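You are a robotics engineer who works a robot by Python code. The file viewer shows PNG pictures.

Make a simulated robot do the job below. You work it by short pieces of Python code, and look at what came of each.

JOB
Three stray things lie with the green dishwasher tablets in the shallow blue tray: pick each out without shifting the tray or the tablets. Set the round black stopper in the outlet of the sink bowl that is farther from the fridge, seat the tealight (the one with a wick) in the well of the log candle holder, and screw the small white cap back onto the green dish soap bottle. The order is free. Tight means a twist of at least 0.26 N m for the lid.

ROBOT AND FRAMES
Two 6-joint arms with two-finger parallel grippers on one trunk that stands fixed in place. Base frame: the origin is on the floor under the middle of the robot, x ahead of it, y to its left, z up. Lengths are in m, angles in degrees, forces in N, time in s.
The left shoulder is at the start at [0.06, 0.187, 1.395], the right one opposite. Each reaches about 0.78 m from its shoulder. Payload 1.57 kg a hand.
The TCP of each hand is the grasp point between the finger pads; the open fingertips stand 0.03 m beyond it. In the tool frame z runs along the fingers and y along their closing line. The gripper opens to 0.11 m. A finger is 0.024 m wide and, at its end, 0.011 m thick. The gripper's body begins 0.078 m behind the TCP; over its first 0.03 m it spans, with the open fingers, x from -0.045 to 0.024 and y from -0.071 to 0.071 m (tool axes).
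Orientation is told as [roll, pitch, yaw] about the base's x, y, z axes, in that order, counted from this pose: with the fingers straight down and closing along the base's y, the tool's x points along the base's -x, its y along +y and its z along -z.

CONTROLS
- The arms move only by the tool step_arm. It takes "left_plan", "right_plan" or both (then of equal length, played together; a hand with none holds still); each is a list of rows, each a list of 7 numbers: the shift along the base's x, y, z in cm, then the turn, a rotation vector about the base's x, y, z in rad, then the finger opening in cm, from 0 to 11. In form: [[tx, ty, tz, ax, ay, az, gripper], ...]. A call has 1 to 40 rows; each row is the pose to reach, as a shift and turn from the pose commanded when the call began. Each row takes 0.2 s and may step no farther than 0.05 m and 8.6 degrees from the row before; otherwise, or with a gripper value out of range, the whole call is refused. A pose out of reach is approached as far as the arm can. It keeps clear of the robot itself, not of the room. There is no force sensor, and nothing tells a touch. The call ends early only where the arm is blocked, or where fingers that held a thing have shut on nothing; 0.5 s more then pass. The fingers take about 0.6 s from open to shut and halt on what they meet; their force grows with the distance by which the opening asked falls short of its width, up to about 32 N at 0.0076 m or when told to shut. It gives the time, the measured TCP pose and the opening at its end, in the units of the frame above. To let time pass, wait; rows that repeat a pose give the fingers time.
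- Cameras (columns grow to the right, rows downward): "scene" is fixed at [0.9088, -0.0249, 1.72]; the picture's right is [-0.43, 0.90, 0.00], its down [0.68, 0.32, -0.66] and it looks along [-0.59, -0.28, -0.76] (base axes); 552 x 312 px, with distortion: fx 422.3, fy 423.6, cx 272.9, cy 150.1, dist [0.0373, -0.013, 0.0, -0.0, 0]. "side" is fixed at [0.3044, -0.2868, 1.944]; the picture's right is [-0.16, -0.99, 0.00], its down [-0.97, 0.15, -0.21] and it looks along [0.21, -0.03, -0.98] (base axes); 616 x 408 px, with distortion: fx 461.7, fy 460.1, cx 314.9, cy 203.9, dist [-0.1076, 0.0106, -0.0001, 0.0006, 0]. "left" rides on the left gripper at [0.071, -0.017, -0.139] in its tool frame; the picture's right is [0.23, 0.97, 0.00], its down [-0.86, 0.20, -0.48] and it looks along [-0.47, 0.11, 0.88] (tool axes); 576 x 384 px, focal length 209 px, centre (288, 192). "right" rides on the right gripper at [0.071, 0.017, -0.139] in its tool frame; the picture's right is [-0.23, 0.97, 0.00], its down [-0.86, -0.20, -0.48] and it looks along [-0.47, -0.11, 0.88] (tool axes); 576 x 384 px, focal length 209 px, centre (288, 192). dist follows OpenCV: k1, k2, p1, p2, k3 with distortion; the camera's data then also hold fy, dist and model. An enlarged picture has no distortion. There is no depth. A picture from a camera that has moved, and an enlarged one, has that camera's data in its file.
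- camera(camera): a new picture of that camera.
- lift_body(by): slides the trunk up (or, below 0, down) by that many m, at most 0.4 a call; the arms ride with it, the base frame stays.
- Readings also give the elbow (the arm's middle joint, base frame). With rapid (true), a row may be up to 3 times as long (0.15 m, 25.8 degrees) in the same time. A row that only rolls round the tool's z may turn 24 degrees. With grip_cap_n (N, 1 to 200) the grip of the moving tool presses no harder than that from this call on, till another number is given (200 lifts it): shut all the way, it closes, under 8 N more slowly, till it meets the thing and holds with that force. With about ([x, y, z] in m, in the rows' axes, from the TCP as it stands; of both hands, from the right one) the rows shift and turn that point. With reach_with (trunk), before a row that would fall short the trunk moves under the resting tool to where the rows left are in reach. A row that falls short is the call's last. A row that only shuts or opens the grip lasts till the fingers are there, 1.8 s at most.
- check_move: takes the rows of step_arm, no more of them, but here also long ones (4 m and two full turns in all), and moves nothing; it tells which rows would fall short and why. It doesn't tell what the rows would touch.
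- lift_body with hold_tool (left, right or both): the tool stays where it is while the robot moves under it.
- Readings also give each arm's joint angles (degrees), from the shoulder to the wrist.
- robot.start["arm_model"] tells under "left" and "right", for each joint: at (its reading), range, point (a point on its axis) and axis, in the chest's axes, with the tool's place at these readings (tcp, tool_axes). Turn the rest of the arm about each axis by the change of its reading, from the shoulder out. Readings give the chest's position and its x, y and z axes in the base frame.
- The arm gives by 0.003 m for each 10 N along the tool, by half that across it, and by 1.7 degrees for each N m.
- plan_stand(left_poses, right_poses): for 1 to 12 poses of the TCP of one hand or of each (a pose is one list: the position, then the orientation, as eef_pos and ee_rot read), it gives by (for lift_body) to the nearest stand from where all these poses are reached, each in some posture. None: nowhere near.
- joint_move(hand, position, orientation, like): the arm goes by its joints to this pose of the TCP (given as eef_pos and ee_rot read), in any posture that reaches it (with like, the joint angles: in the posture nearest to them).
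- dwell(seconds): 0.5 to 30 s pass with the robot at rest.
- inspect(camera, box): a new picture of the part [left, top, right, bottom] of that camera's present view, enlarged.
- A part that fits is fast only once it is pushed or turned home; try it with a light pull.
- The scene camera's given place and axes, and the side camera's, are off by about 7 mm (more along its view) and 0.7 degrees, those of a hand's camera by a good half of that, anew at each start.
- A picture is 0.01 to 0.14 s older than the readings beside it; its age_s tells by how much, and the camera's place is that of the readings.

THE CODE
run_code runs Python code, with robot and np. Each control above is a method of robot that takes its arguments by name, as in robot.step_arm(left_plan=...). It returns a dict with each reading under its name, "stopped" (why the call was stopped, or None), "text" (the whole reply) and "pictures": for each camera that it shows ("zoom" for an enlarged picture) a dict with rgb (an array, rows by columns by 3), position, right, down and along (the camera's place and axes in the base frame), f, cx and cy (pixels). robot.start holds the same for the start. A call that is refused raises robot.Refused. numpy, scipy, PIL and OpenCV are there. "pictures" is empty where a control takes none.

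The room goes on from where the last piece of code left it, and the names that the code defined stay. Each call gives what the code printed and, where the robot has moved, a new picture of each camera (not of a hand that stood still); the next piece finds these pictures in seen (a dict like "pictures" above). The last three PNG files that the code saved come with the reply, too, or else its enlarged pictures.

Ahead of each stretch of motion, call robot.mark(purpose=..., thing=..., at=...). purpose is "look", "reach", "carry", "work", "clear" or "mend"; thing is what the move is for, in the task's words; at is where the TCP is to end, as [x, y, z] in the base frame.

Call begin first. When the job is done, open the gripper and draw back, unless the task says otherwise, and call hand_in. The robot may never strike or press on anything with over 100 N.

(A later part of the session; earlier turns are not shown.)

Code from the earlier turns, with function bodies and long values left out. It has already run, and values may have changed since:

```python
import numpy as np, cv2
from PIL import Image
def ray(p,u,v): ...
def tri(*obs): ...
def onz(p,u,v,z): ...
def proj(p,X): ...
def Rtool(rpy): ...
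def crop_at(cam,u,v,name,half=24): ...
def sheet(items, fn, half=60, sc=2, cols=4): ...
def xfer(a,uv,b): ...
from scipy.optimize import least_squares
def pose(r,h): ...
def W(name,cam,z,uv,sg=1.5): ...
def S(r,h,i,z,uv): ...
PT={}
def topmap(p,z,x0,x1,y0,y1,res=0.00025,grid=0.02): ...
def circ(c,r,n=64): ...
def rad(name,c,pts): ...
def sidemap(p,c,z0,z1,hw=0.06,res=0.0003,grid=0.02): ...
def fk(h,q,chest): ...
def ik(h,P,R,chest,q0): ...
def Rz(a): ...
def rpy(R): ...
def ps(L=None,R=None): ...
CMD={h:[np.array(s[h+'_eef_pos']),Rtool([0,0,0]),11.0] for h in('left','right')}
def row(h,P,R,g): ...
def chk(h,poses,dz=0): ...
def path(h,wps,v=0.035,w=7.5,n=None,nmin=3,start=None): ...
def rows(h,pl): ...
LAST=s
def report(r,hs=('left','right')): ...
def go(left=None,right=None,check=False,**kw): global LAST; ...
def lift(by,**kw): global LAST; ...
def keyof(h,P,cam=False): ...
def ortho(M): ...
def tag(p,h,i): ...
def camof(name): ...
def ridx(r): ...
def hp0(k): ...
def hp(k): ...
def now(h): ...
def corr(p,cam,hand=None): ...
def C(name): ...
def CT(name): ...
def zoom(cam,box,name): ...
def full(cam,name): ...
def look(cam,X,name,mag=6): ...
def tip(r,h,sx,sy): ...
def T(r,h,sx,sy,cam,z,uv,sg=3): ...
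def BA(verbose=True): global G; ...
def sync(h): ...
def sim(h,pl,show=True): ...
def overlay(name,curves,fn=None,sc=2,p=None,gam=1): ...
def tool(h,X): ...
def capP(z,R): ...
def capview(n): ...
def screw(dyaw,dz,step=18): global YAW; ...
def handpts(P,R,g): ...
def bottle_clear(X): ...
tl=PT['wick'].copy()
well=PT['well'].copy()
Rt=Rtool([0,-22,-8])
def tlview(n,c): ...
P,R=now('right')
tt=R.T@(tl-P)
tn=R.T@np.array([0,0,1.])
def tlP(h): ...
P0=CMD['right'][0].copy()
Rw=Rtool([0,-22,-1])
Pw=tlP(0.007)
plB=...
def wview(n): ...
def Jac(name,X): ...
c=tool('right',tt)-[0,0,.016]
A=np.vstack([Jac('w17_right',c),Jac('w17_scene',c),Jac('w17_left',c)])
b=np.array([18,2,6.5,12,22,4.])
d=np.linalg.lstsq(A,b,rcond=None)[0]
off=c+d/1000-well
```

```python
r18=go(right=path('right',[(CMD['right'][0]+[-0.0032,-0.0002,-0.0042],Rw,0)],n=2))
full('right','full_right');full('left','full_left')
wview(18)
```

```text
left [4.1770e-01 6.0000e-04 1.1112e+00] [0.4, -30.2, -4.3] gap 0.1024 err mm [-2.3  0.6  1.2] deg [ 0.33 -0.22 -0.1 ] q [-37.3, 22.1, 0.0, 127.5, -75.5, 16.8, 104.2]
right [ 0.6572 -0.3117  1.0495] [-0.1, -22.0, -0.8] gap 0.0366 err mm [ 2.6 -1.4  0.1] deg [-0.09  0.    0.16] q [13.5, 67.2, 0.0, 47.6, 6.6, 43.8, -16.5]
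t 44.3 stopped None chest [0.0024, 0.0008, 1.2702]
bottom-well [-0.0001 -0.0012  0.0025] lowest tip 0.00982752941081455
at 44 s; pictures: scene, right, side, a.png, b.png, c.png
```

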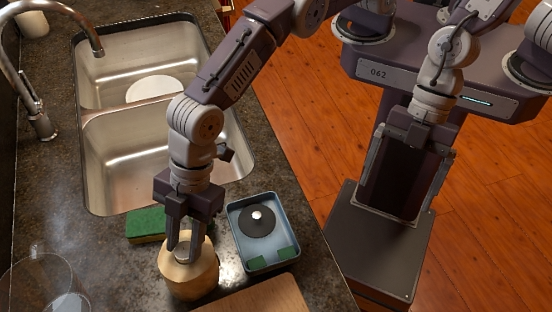

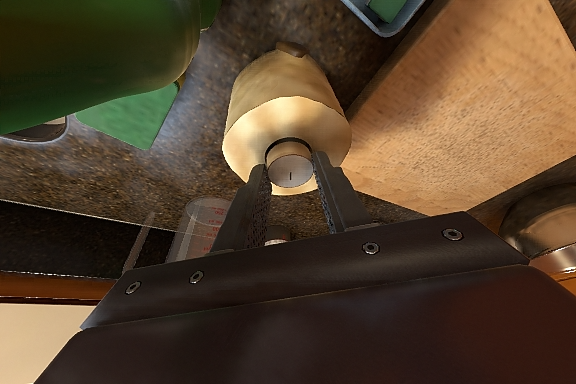

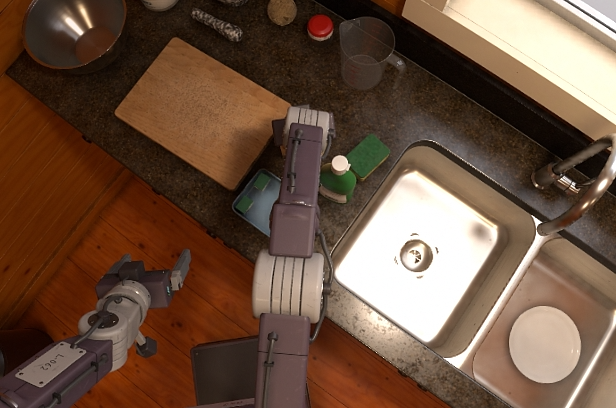

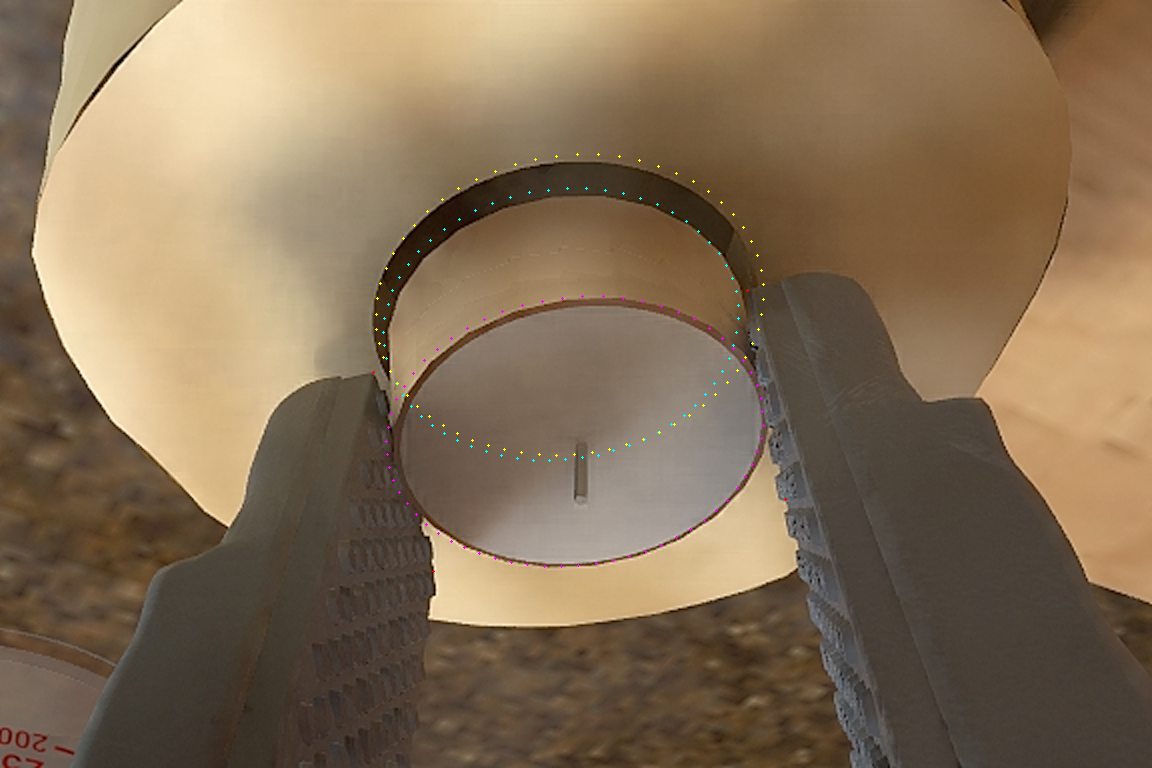

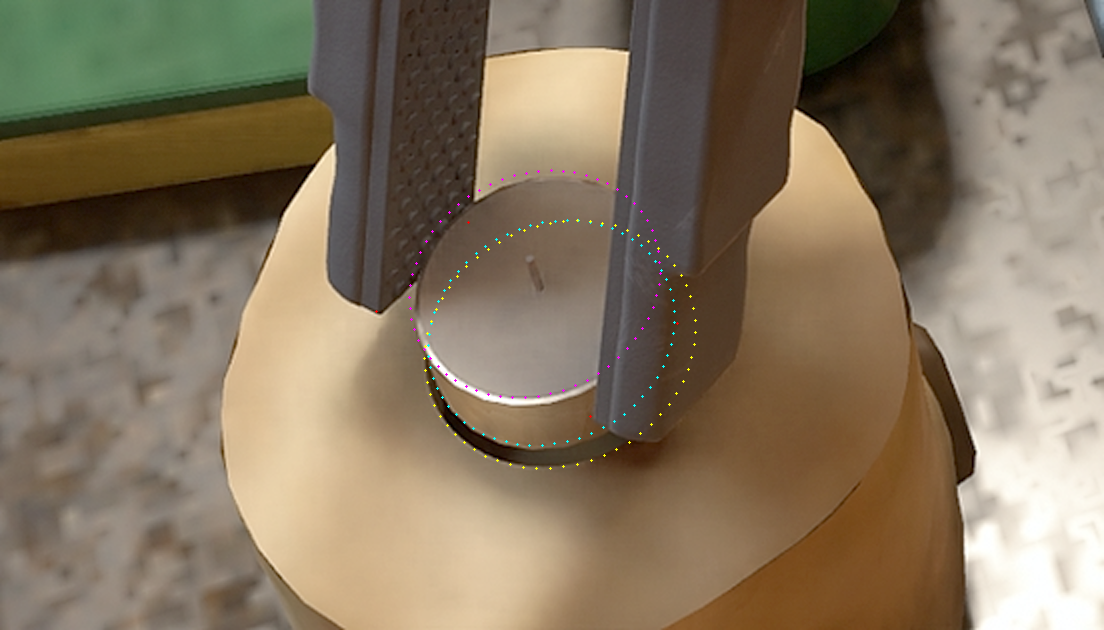

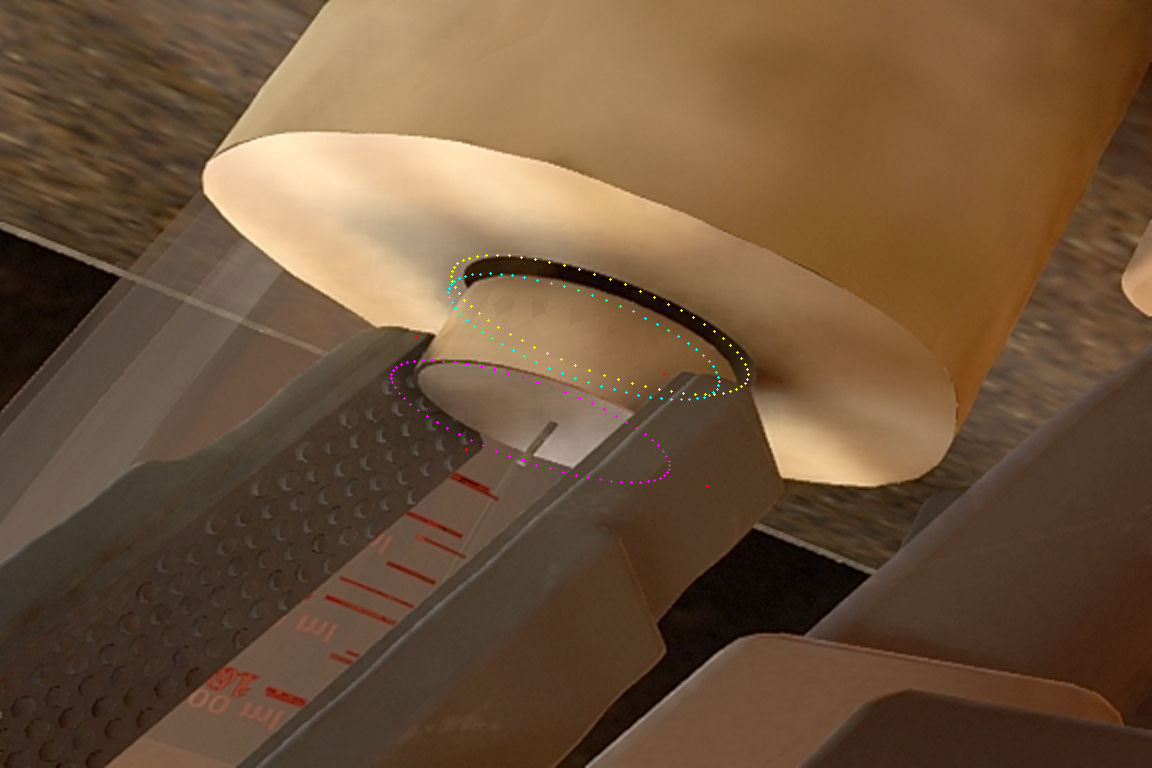

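```python
r19=go(right=path('right',[(CMD['right'][0]+[-0.0003,0,-0.009],Rw,0)],n=3))
full('right','full_right');full('left','full_left')
wview(19)
```

```text
left [4.1770e-01 5.0000e-04 1.1112e+00] [0.4, -30.2, -4.3] gap 0.1024 err mm [-2.3  0.5  1.2] deg [ 0.33 -0.22 -0.1 ] q [-37.3, 22.1, 0.0, 127.5, -75.5, 16.8, 104.2]
right [ 0.6561 -0.3115  1.0399] [-0.1, -22.1, -0.8] gap 0.0366 err mm [ 1.8 -1.2 -0.5] deg [-0.09 -0.1   0.16] q [13.5, 67.5, 0.0, 48.9, 6.9, 42.0, -16.9]
t 45.2 stopped None chest [0.0025, 0.0008, 1.2702]
bottom-well [-0.0018 -0.0007 -0.0066] lowest tip 0.0006649358390331539
at 45 s; pictures: scene, right, side, a.png, b.png, c.png
```

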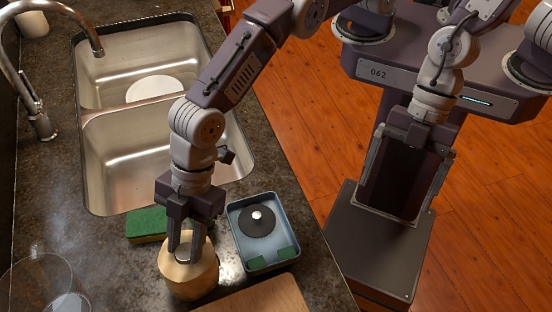

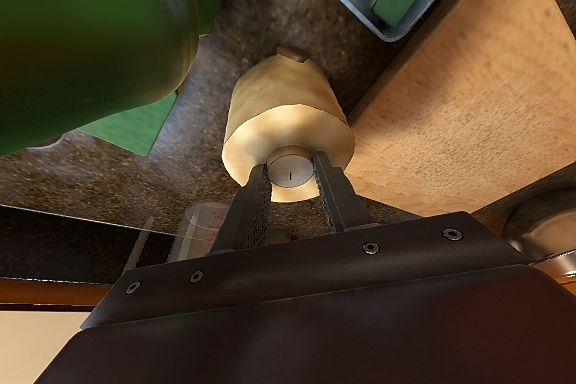

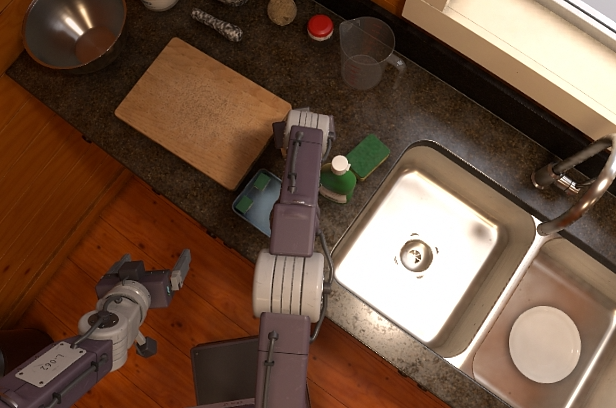

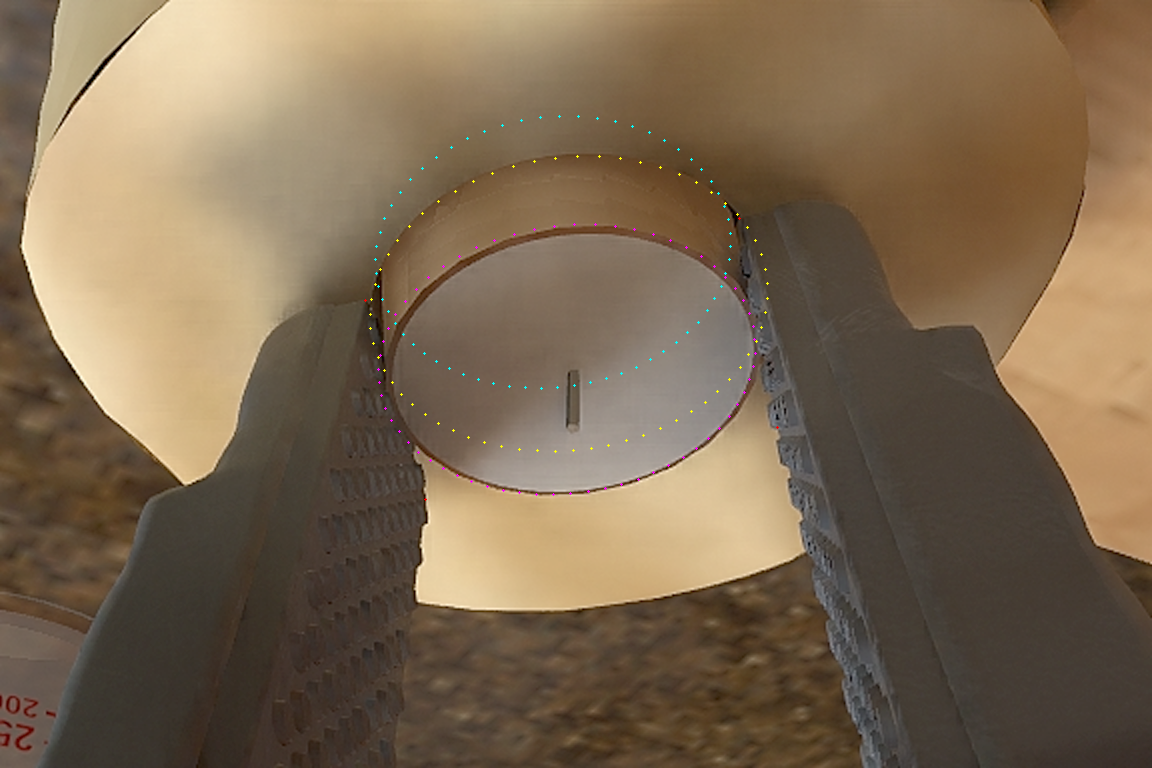

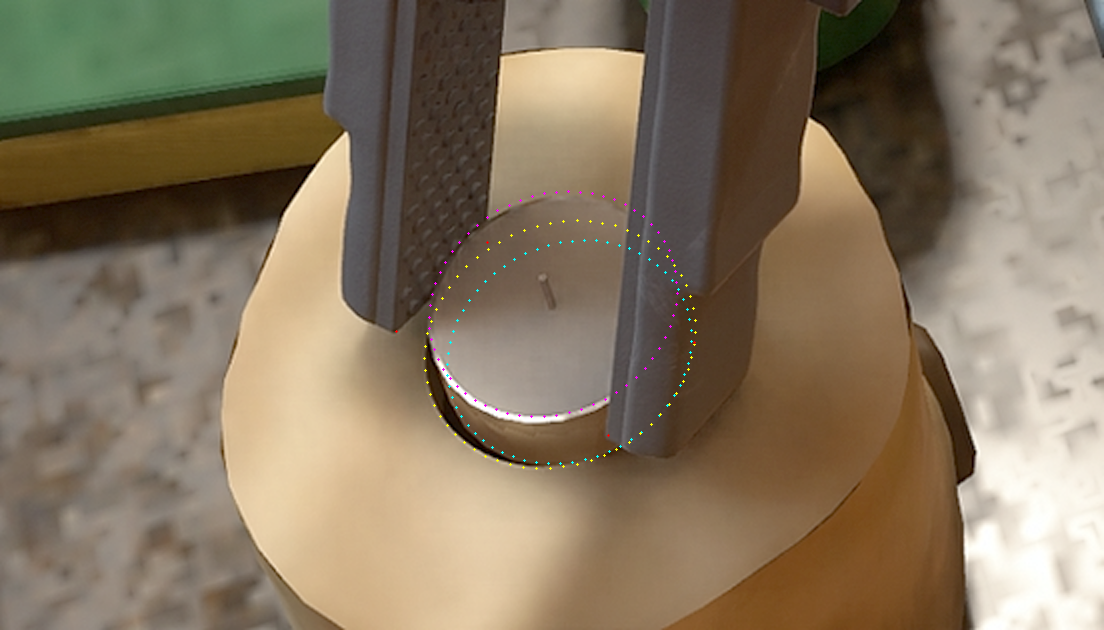

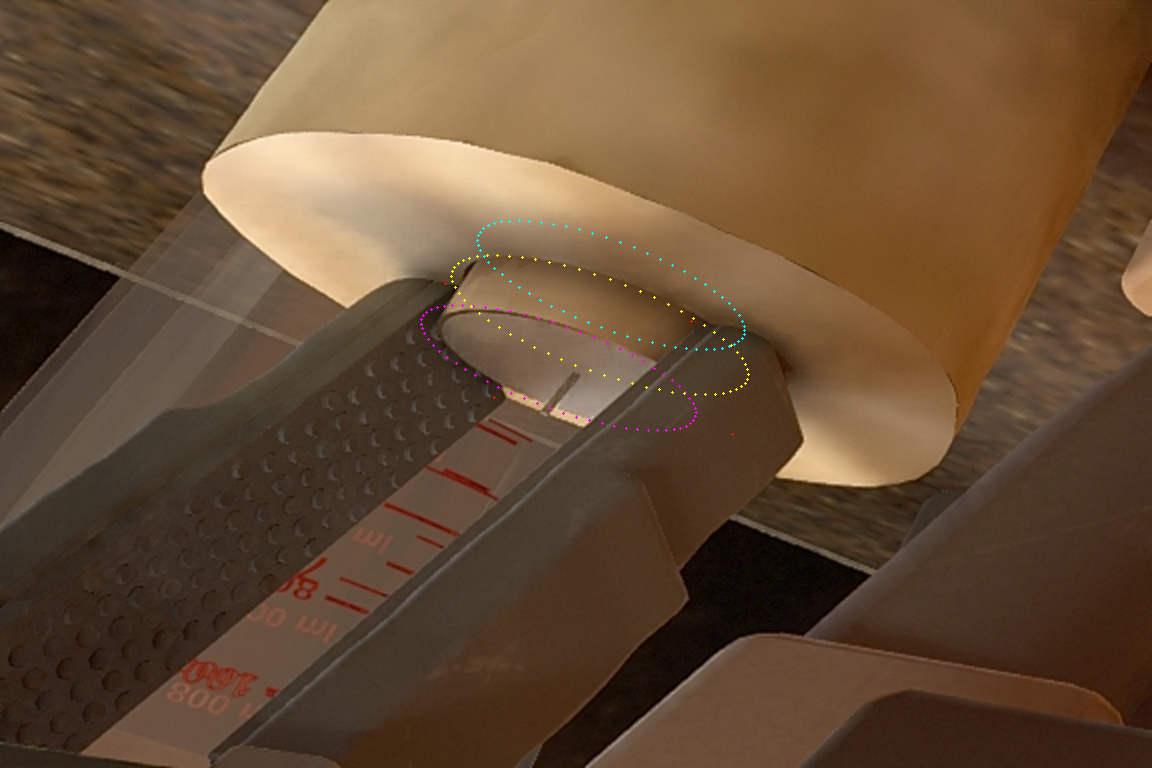

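```python
robot.mark(purpose='clear',thing='tealight',at=[float(x) for x in CMD['right'][0]])
r20=go(right=[(CMD['right'][0],Rw,4.4)])
cs=[circ(well,.0187)]
for cam,fn in(('right','a.png'),('scene','b.png'),('left','c.png')):
    look(cam,well,f'w20_{cam}',4 if cam=='right' else 6);overlay(f'w20_{cam}',cs,fn,gam=.7)
```

```text
left [4.1760e-01 6.0000e-04 1.1113e+00] [0.4, -30.2, -4.3] gap 0.1024 err mm [-2.4  0.6  1.3] deg [ 0.33 -0.22 -0.1 ] q [-37.3, 22.1, 0.0, 127.5, -75.5, 16.8, 104.2]
right [ 0.6551 -0.3106  1.0397] [-0.1, -22.0, -0.9] gap 0.0434 err mm [ 0.8 -0.3 -0.7] deg [-0.09  0.    0.06] q [13.5, 67.4, 0.0, 49.1, 7.0, 42.0, -16.9]
t 46.0 stopped None chest [0.0022, 0.0009, 1.2702]
at 46 s; pictures: scene, right, side, a.png, b.png, c.png
```

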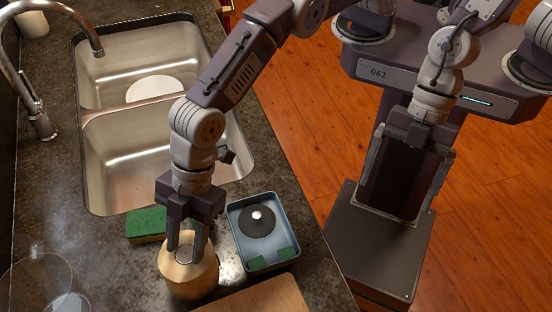

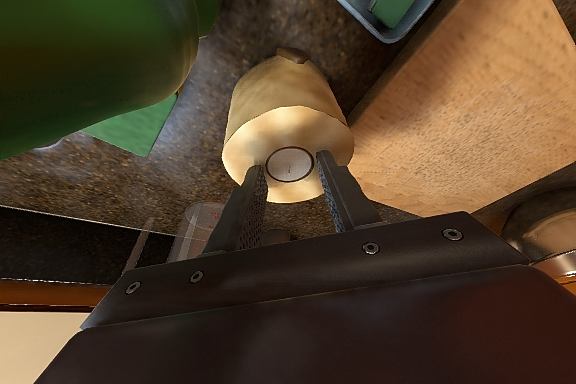

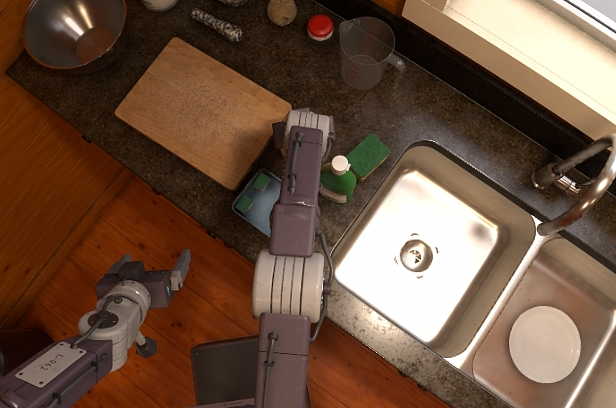

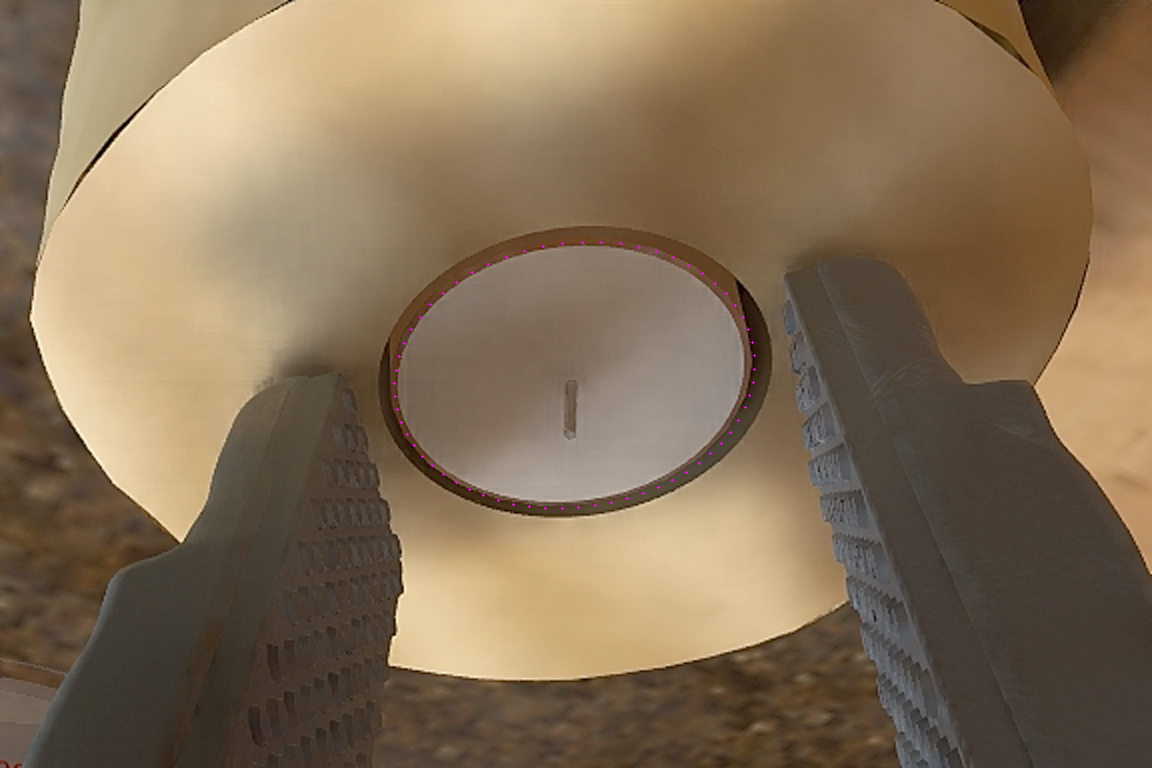

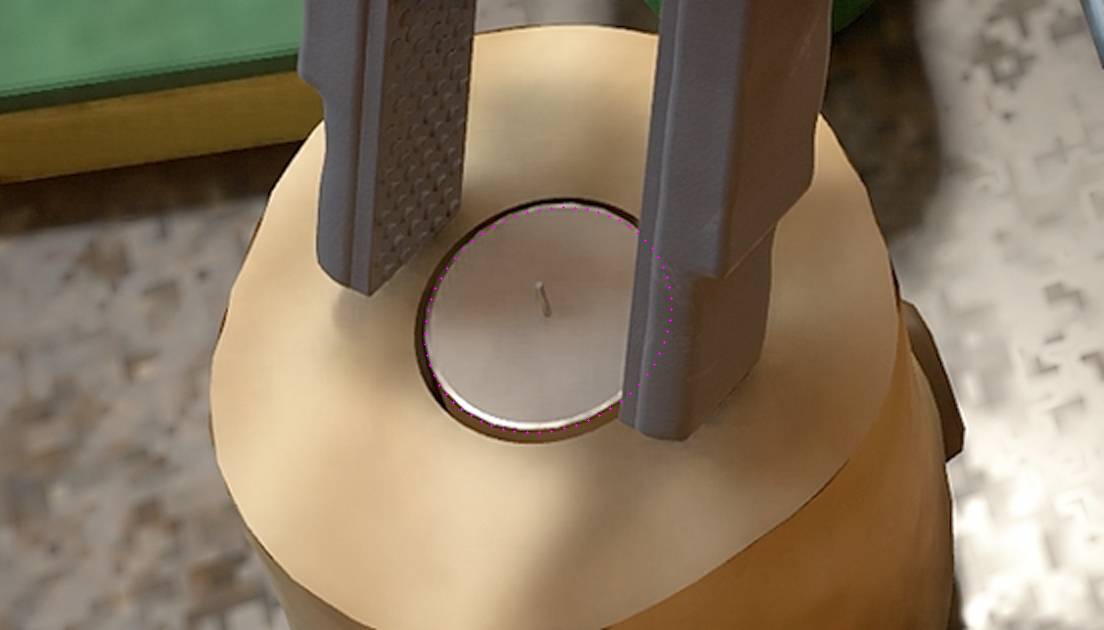

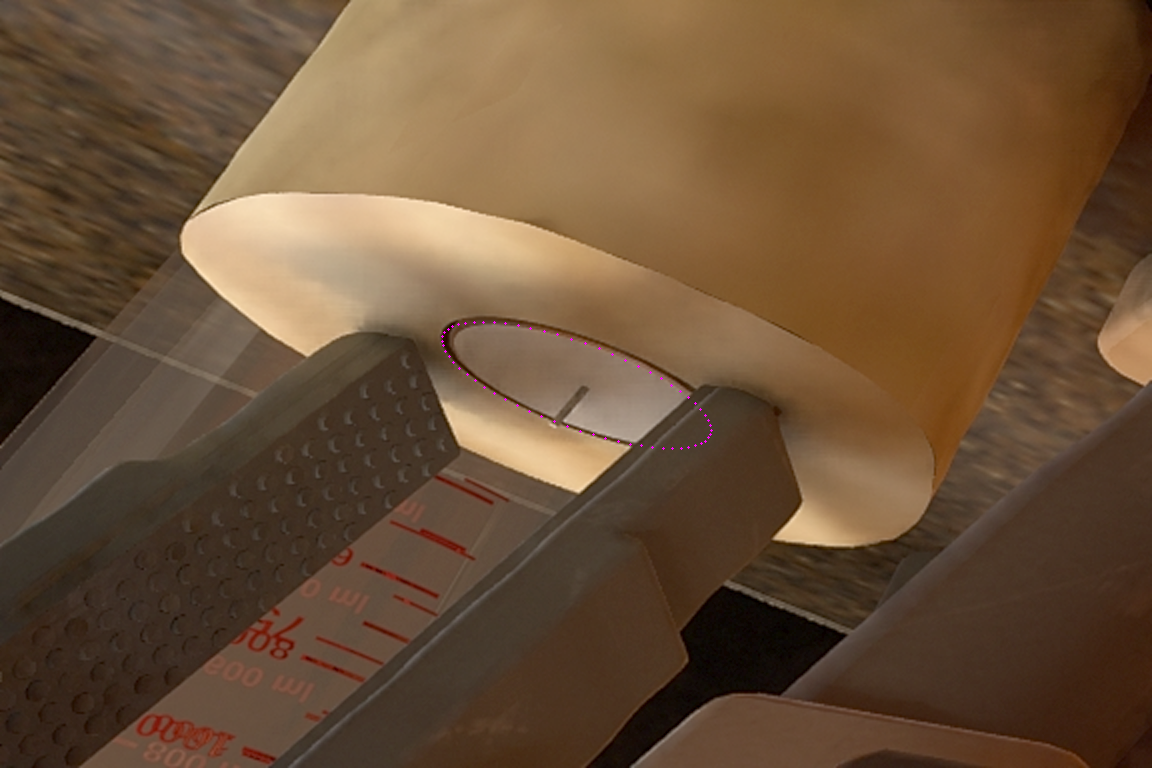

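```python
dr=PT['drain'].copy()
def fitcirc(obs,x0):
    def f(x): return np.array([np.linalg.norm(onz(C(n),u,v,x[2])[:2]-x[:2])-x[3] for n,pts in obs for u,v in pts])*1000
    so=least_squares(f,x0,x_scale=.001);return so.x.round(4),np.abs(so.fun).max().round(2)
rim=fitcirc([('drain1_left',[(106,128),(128,73),(180,57),(150,222),(230,296),(290,315),(364,255)]),('drain1_right',[(176,200),(200,138),(255,120),(369,220),(292,299),(215,268)]),('side_drain',[(214,208),(290,123),(381,208),(300,292)])],[dr[0],dr[1],.70,.044])
flo=fitcirc([('drain1_left',[(163,135),(178,92),(220,75),(200,222),(262,282),(320,298)]),('drain1_right',[(201,186),(222,135),(235,255),(298,277),(345,261)])],[dr[0],dr[1],.69,.04])
print(rim,flo,dr)
cs=[circ(rim[0][:3],rim[0][3]),circ(flo[0][:3],flo[0][3])]
ims=[overlay(n,cs,sc=1) for n in('drain1_left','drain1_right','drain4_right','drain10_right')]
Image.fromarray(np.vstack([np.hstack(ims[:2]),np.hstack(ims[2:])])).save('a.png')
kn=PT['knob'].copy()
look('left',kn-[0,0,.015],'k20_left',4)
cs=[circ(kn,.0102),circ(kn-[0,0,.008],.0105),circ([kn[0],kn[1],.9205],.042),circ([kn[0],kn[1],.9173],.042)]
overlay('k20_left',cs,'b.png',gam=.6);overlay('knob4_left',cs,'c.png',gam=.5);
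```

```text
(array([ 0.3857, -0.5708,  0.6967,  0.0451]), np.float64(2.38)) (array([ 0.3859, -0.5704,  0.6802,  0.0407]), np.float64(1.57)) [ 0.38560073 -0.56862412  0.67889179]
at 46 s; pictures: a.png, b.png, c.png
```

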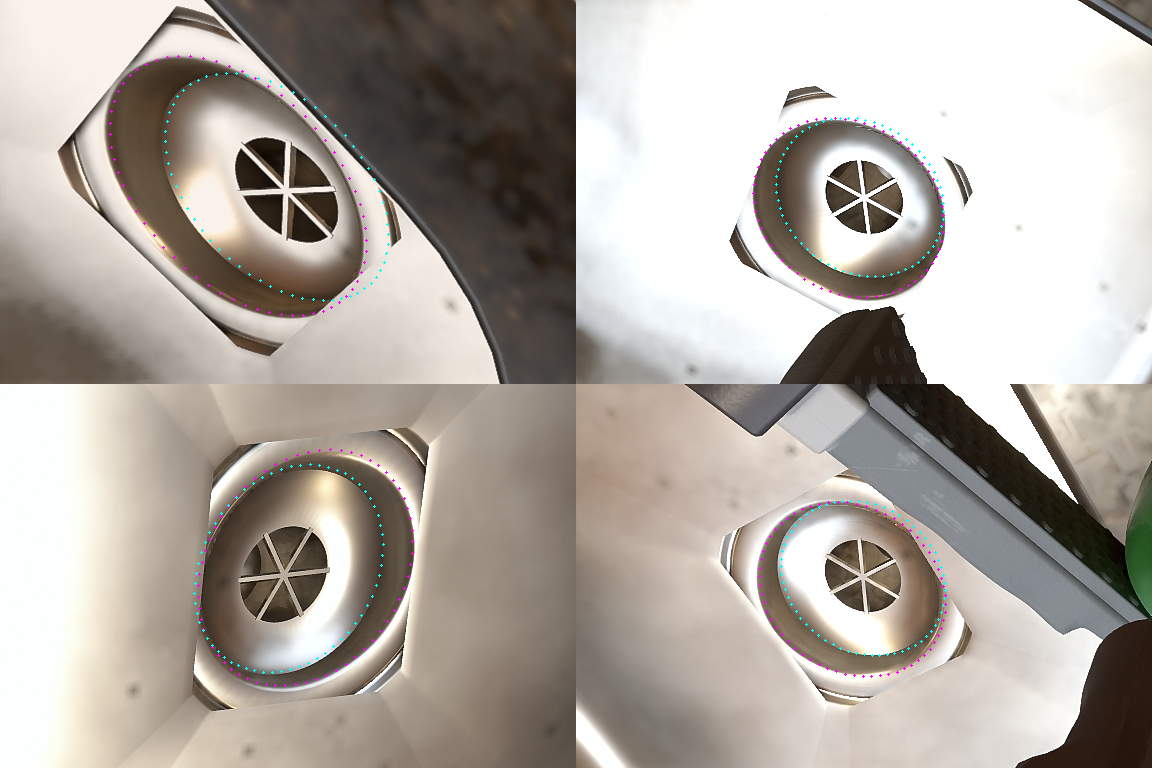

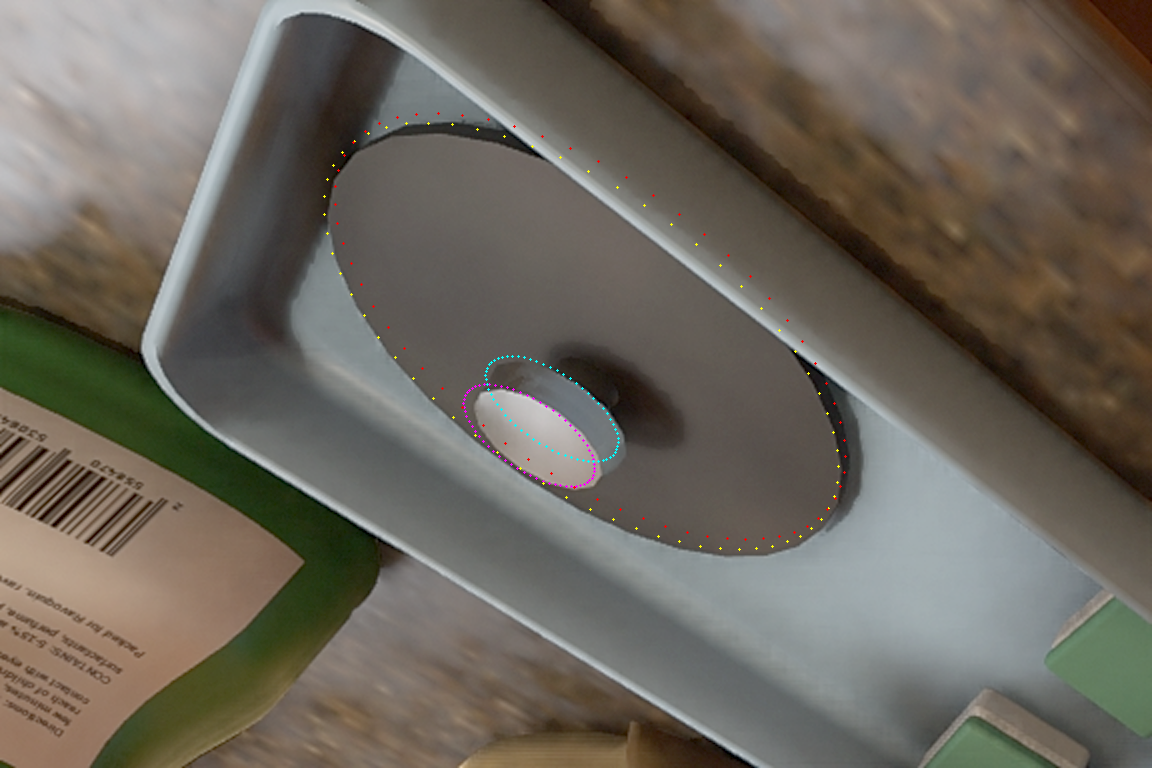

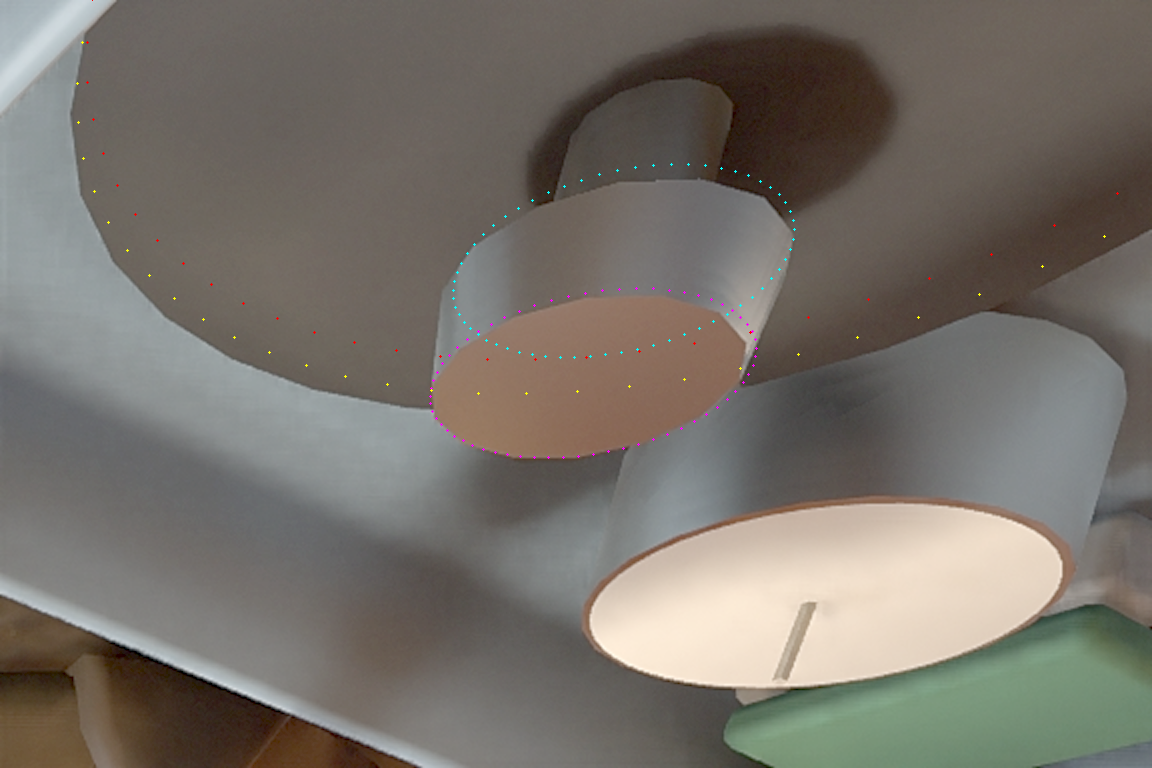

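```python
Rs=Rtool([0,0,-20]);Ps=np.array([kn[0],kn[1],0.959])
P0=CMD['right'][0].copy()
plC=path('right',[(P0+[0,0.003,0.025],Rw,4.4),(P0+[-0.018,0.045,0.038],Rw,4.2),([0.575,-0.235,1.065],Rtool([0,-14,-7]),3.8),(Ps+[0.004,0.001,0.06],Rs,3.6),(Ps+[0,0,0.025],Rs,3.6)],v=0.028)
cl=[bottle_clear(handpts(*x)) for x in plC];print(cl)
def log_clear(X):
    dr_=np.linalg.norm(X[:,:2]-well[:2],axis=1)-0.055;dz=X[:,2]-well[2]
    return float(np.hypot(np.maximum(dr_,0),np.maximum(dz,0)).min().round(3))
print([log_clear(handpts(*x)) for x in plC]);ck=go(right=plC,check=True);print(ck)
if min(cl)>0.015 and 'every' in ck[1]:
    robot.mark(purpose='reach',thing='round black stopper',at=[float(x) for x in Ps])
    r21=go(right=plC)
    def kview(n):
        full('right','full_right');full('left','full_left')
        tips=np.array([tip(LAST,'right',a,b) for a in(-1,1) for b in(-1,1)])
        for cam,fn in(('right','a.png'),('scene','b.png')):
            look(cam,kn,f'k{n}_{cam}',3 if cam=='right' else 6);overlay(f'k{n}_{cam}',[circ(kn,.0102),tips],fn,gam=.7)
        print(now('right')[0]-Ps)
    kview(21)
```

```text
[0.021, 0.028, 0.028, 0.032, 0.038, 0.047, 0.05, 0.044, 0.04, 0.041, 0.041, 0.034, 0.031]
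[0.008, 0.025, 0.035, 0.039, 0.037, 0.04, 0.045, 0.06, 0.082, 0.101, 0.108, 0.096, 0.092]
(13, 'every row is in reach')
left [4.1740e-01 7.0000e-04 1.1113e+00] [0.4, -30.2, -4.3] gap 0.1024 err mm [-2.6  0.7  1.3] deg [ 0.33 -0.22 -0.1 ] q [-37.3, 22.1, 0.0, 127.5, -75.5, 16.8, 104.2]
right [ 0.5018 -0.2496  0.9822] [-0.2, -0.1, -20.0] gap 0.0374 err mm [ 1.7 -0.5 -1.8] deg [-0.22 -0.03 -0.  ] q [7.8, 56.9, 0.0, 83.3, -0.4, 39.8, 12.5]
t 49.0 stopped None chest [0.002, 0.001, 1.2702]
[0.00154852 0.00029342 0.02399342]
at 49 s; pictures: scene, right, side, a.png, b.png
```

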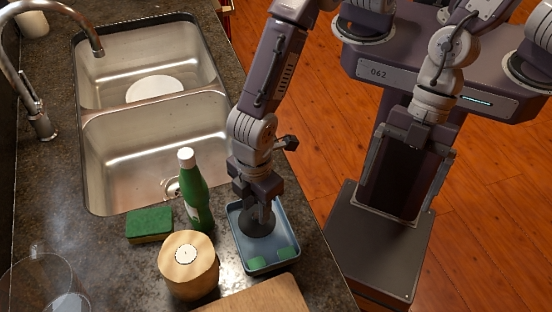

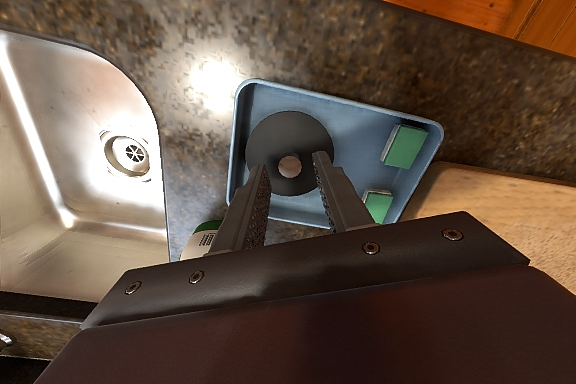

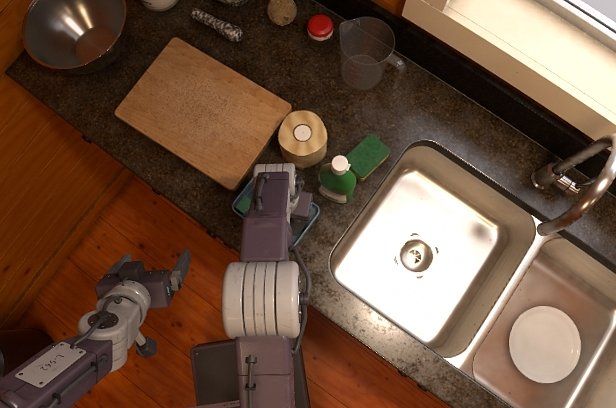

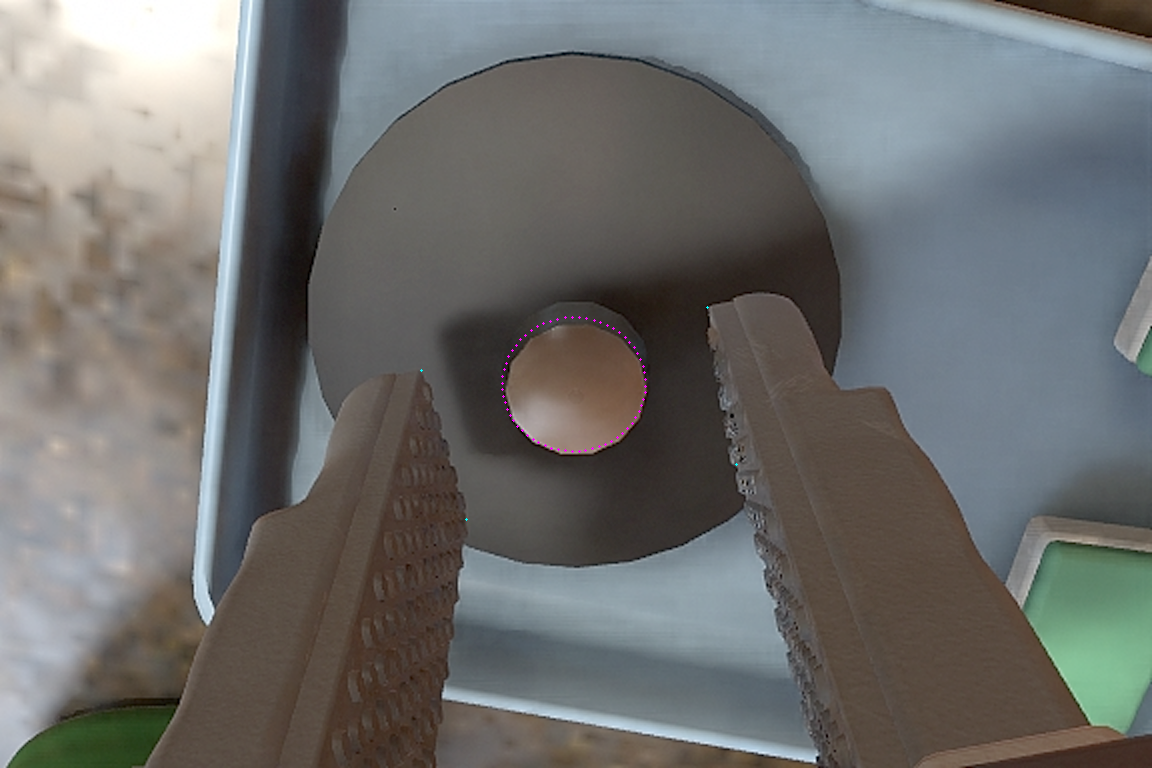

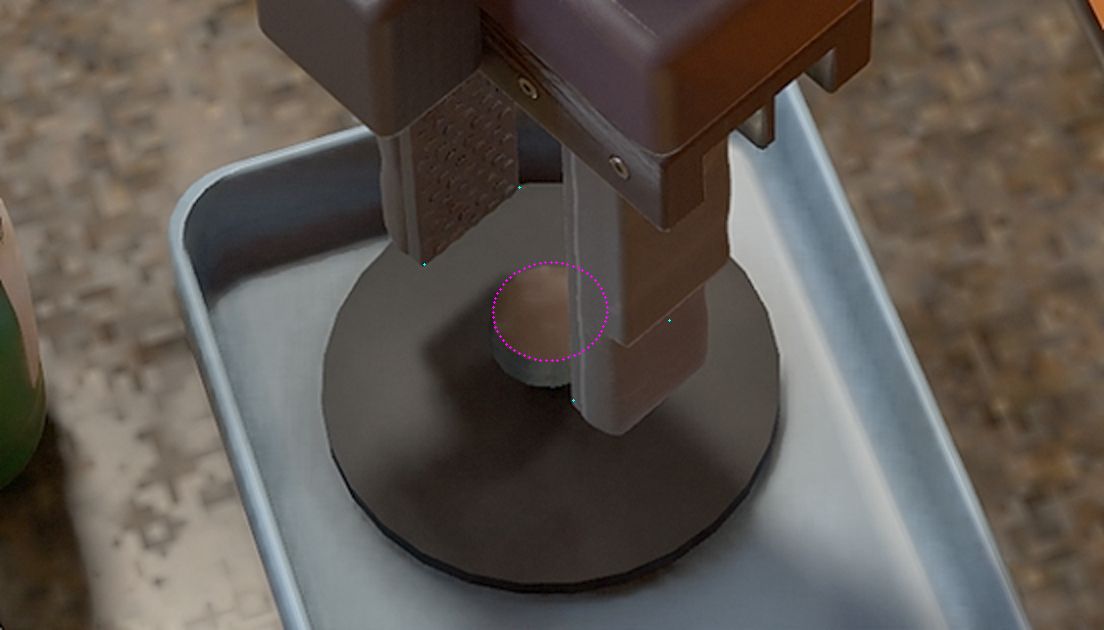

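```python
look('right',dr+[0,0,.01],'drain21_right',4);overlay('drain21_right',[circ(rim[0][:3],rim[0][3]),circ(flo[0][:3],flo[0][3]),dr[None]],'c.png')
Pg=Ps+[-0.001,0,0]
r22=go(right=path('right',[(Pg,Rs,3.2)],v=0.012)+[(Pg,Rs,0.0)],grip_cap_n=200)
kview(22)
P,R=now('right');sb=R.T@(np.array([kn[0],kn[1],.9173])-P);print('disc bottom in tool',sb)
Rd=Rtool([0,0,-40])
plD=path('right',[(Pg+[0,0,0.035],Rs,0),([0.46,-0.265,1.025],Rs,0),([0.405,-0.37,1.03],Rtool([0,0,-28]),0),([dr[0],dr[1],0.985],Rd,0)],v=0.03)
def withdisc(P,R,g): return np.vstack([handpts(P,R,2.1),P+circ(sb,.042)@R.T])
print([bottle_clear(withdisc(*x)) for x in plD]);print([x[0].round(3).tolist() for x in plD]);print(go(right=plD,check=True))
```

```text
left [4.1760e-01 8.0000e-04 1.1112e+00] [0.5, -30.2, -4.3] gap 0.1024 err mm [-2.4  0.8  1.2] deg [ 0.42 -0.23 -0.05] q [-37.3, 22.2, 0.0, 127.5, -75.5, 16.8, 104.1]
right [ 0.5008 -0.2502  0.9587] [-0.1, 0.2, -19.8] gap 0.0204 err mm [ 1.7 -1.1 -0.3] deg [-0.03  0.22  0.2 ] q [8.0, 60.5, 0.0, 82.0, 0.0, 37.5, 12.0]
t 50.9 stopped None chest [0.0021, 0.001, 1.2702]
[ 1.19514802e-03 -6.54202935e-04 -2.95867848e-05]
disc bottom in tool [0.00125343 0.00025716 0.04167304]
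[0.024, 0.033, 0.044, 0.05, 0.05, 0.05, 0.051, 0.056, 0.062, 0.071, 0.08, 0.093, 0.111, 0.128, 0.147, 0.16, 0.164]
[[0.499, -0.249, 0.967], [0.499, -0.249, 0.988], [0.489, -0.252, 1.009], [0.464, -0.263, 1.024], [0.447, -0.278, 1.027], [0.431, -0.301, 1.028], [0.418, -0.328, 1.029], [0.408, -0.356, 1.03], [0.403, -0.382, 1.03], [0.399, -0.408, 1.028], [0.395, -0.433, 1.024], [0.392, -0.46, 1.019], [0.389, -0.486, 1.012], [0.387, -0.513, 1.004], [0.386, -0.541, 0.995], [0.386, -0.562, 0.988], [0.386, -0.569, 0.985]]
(17, 'every row is in reach')
at 51 s; pictures: scene, right, side, c.png, a.png, b.png
```

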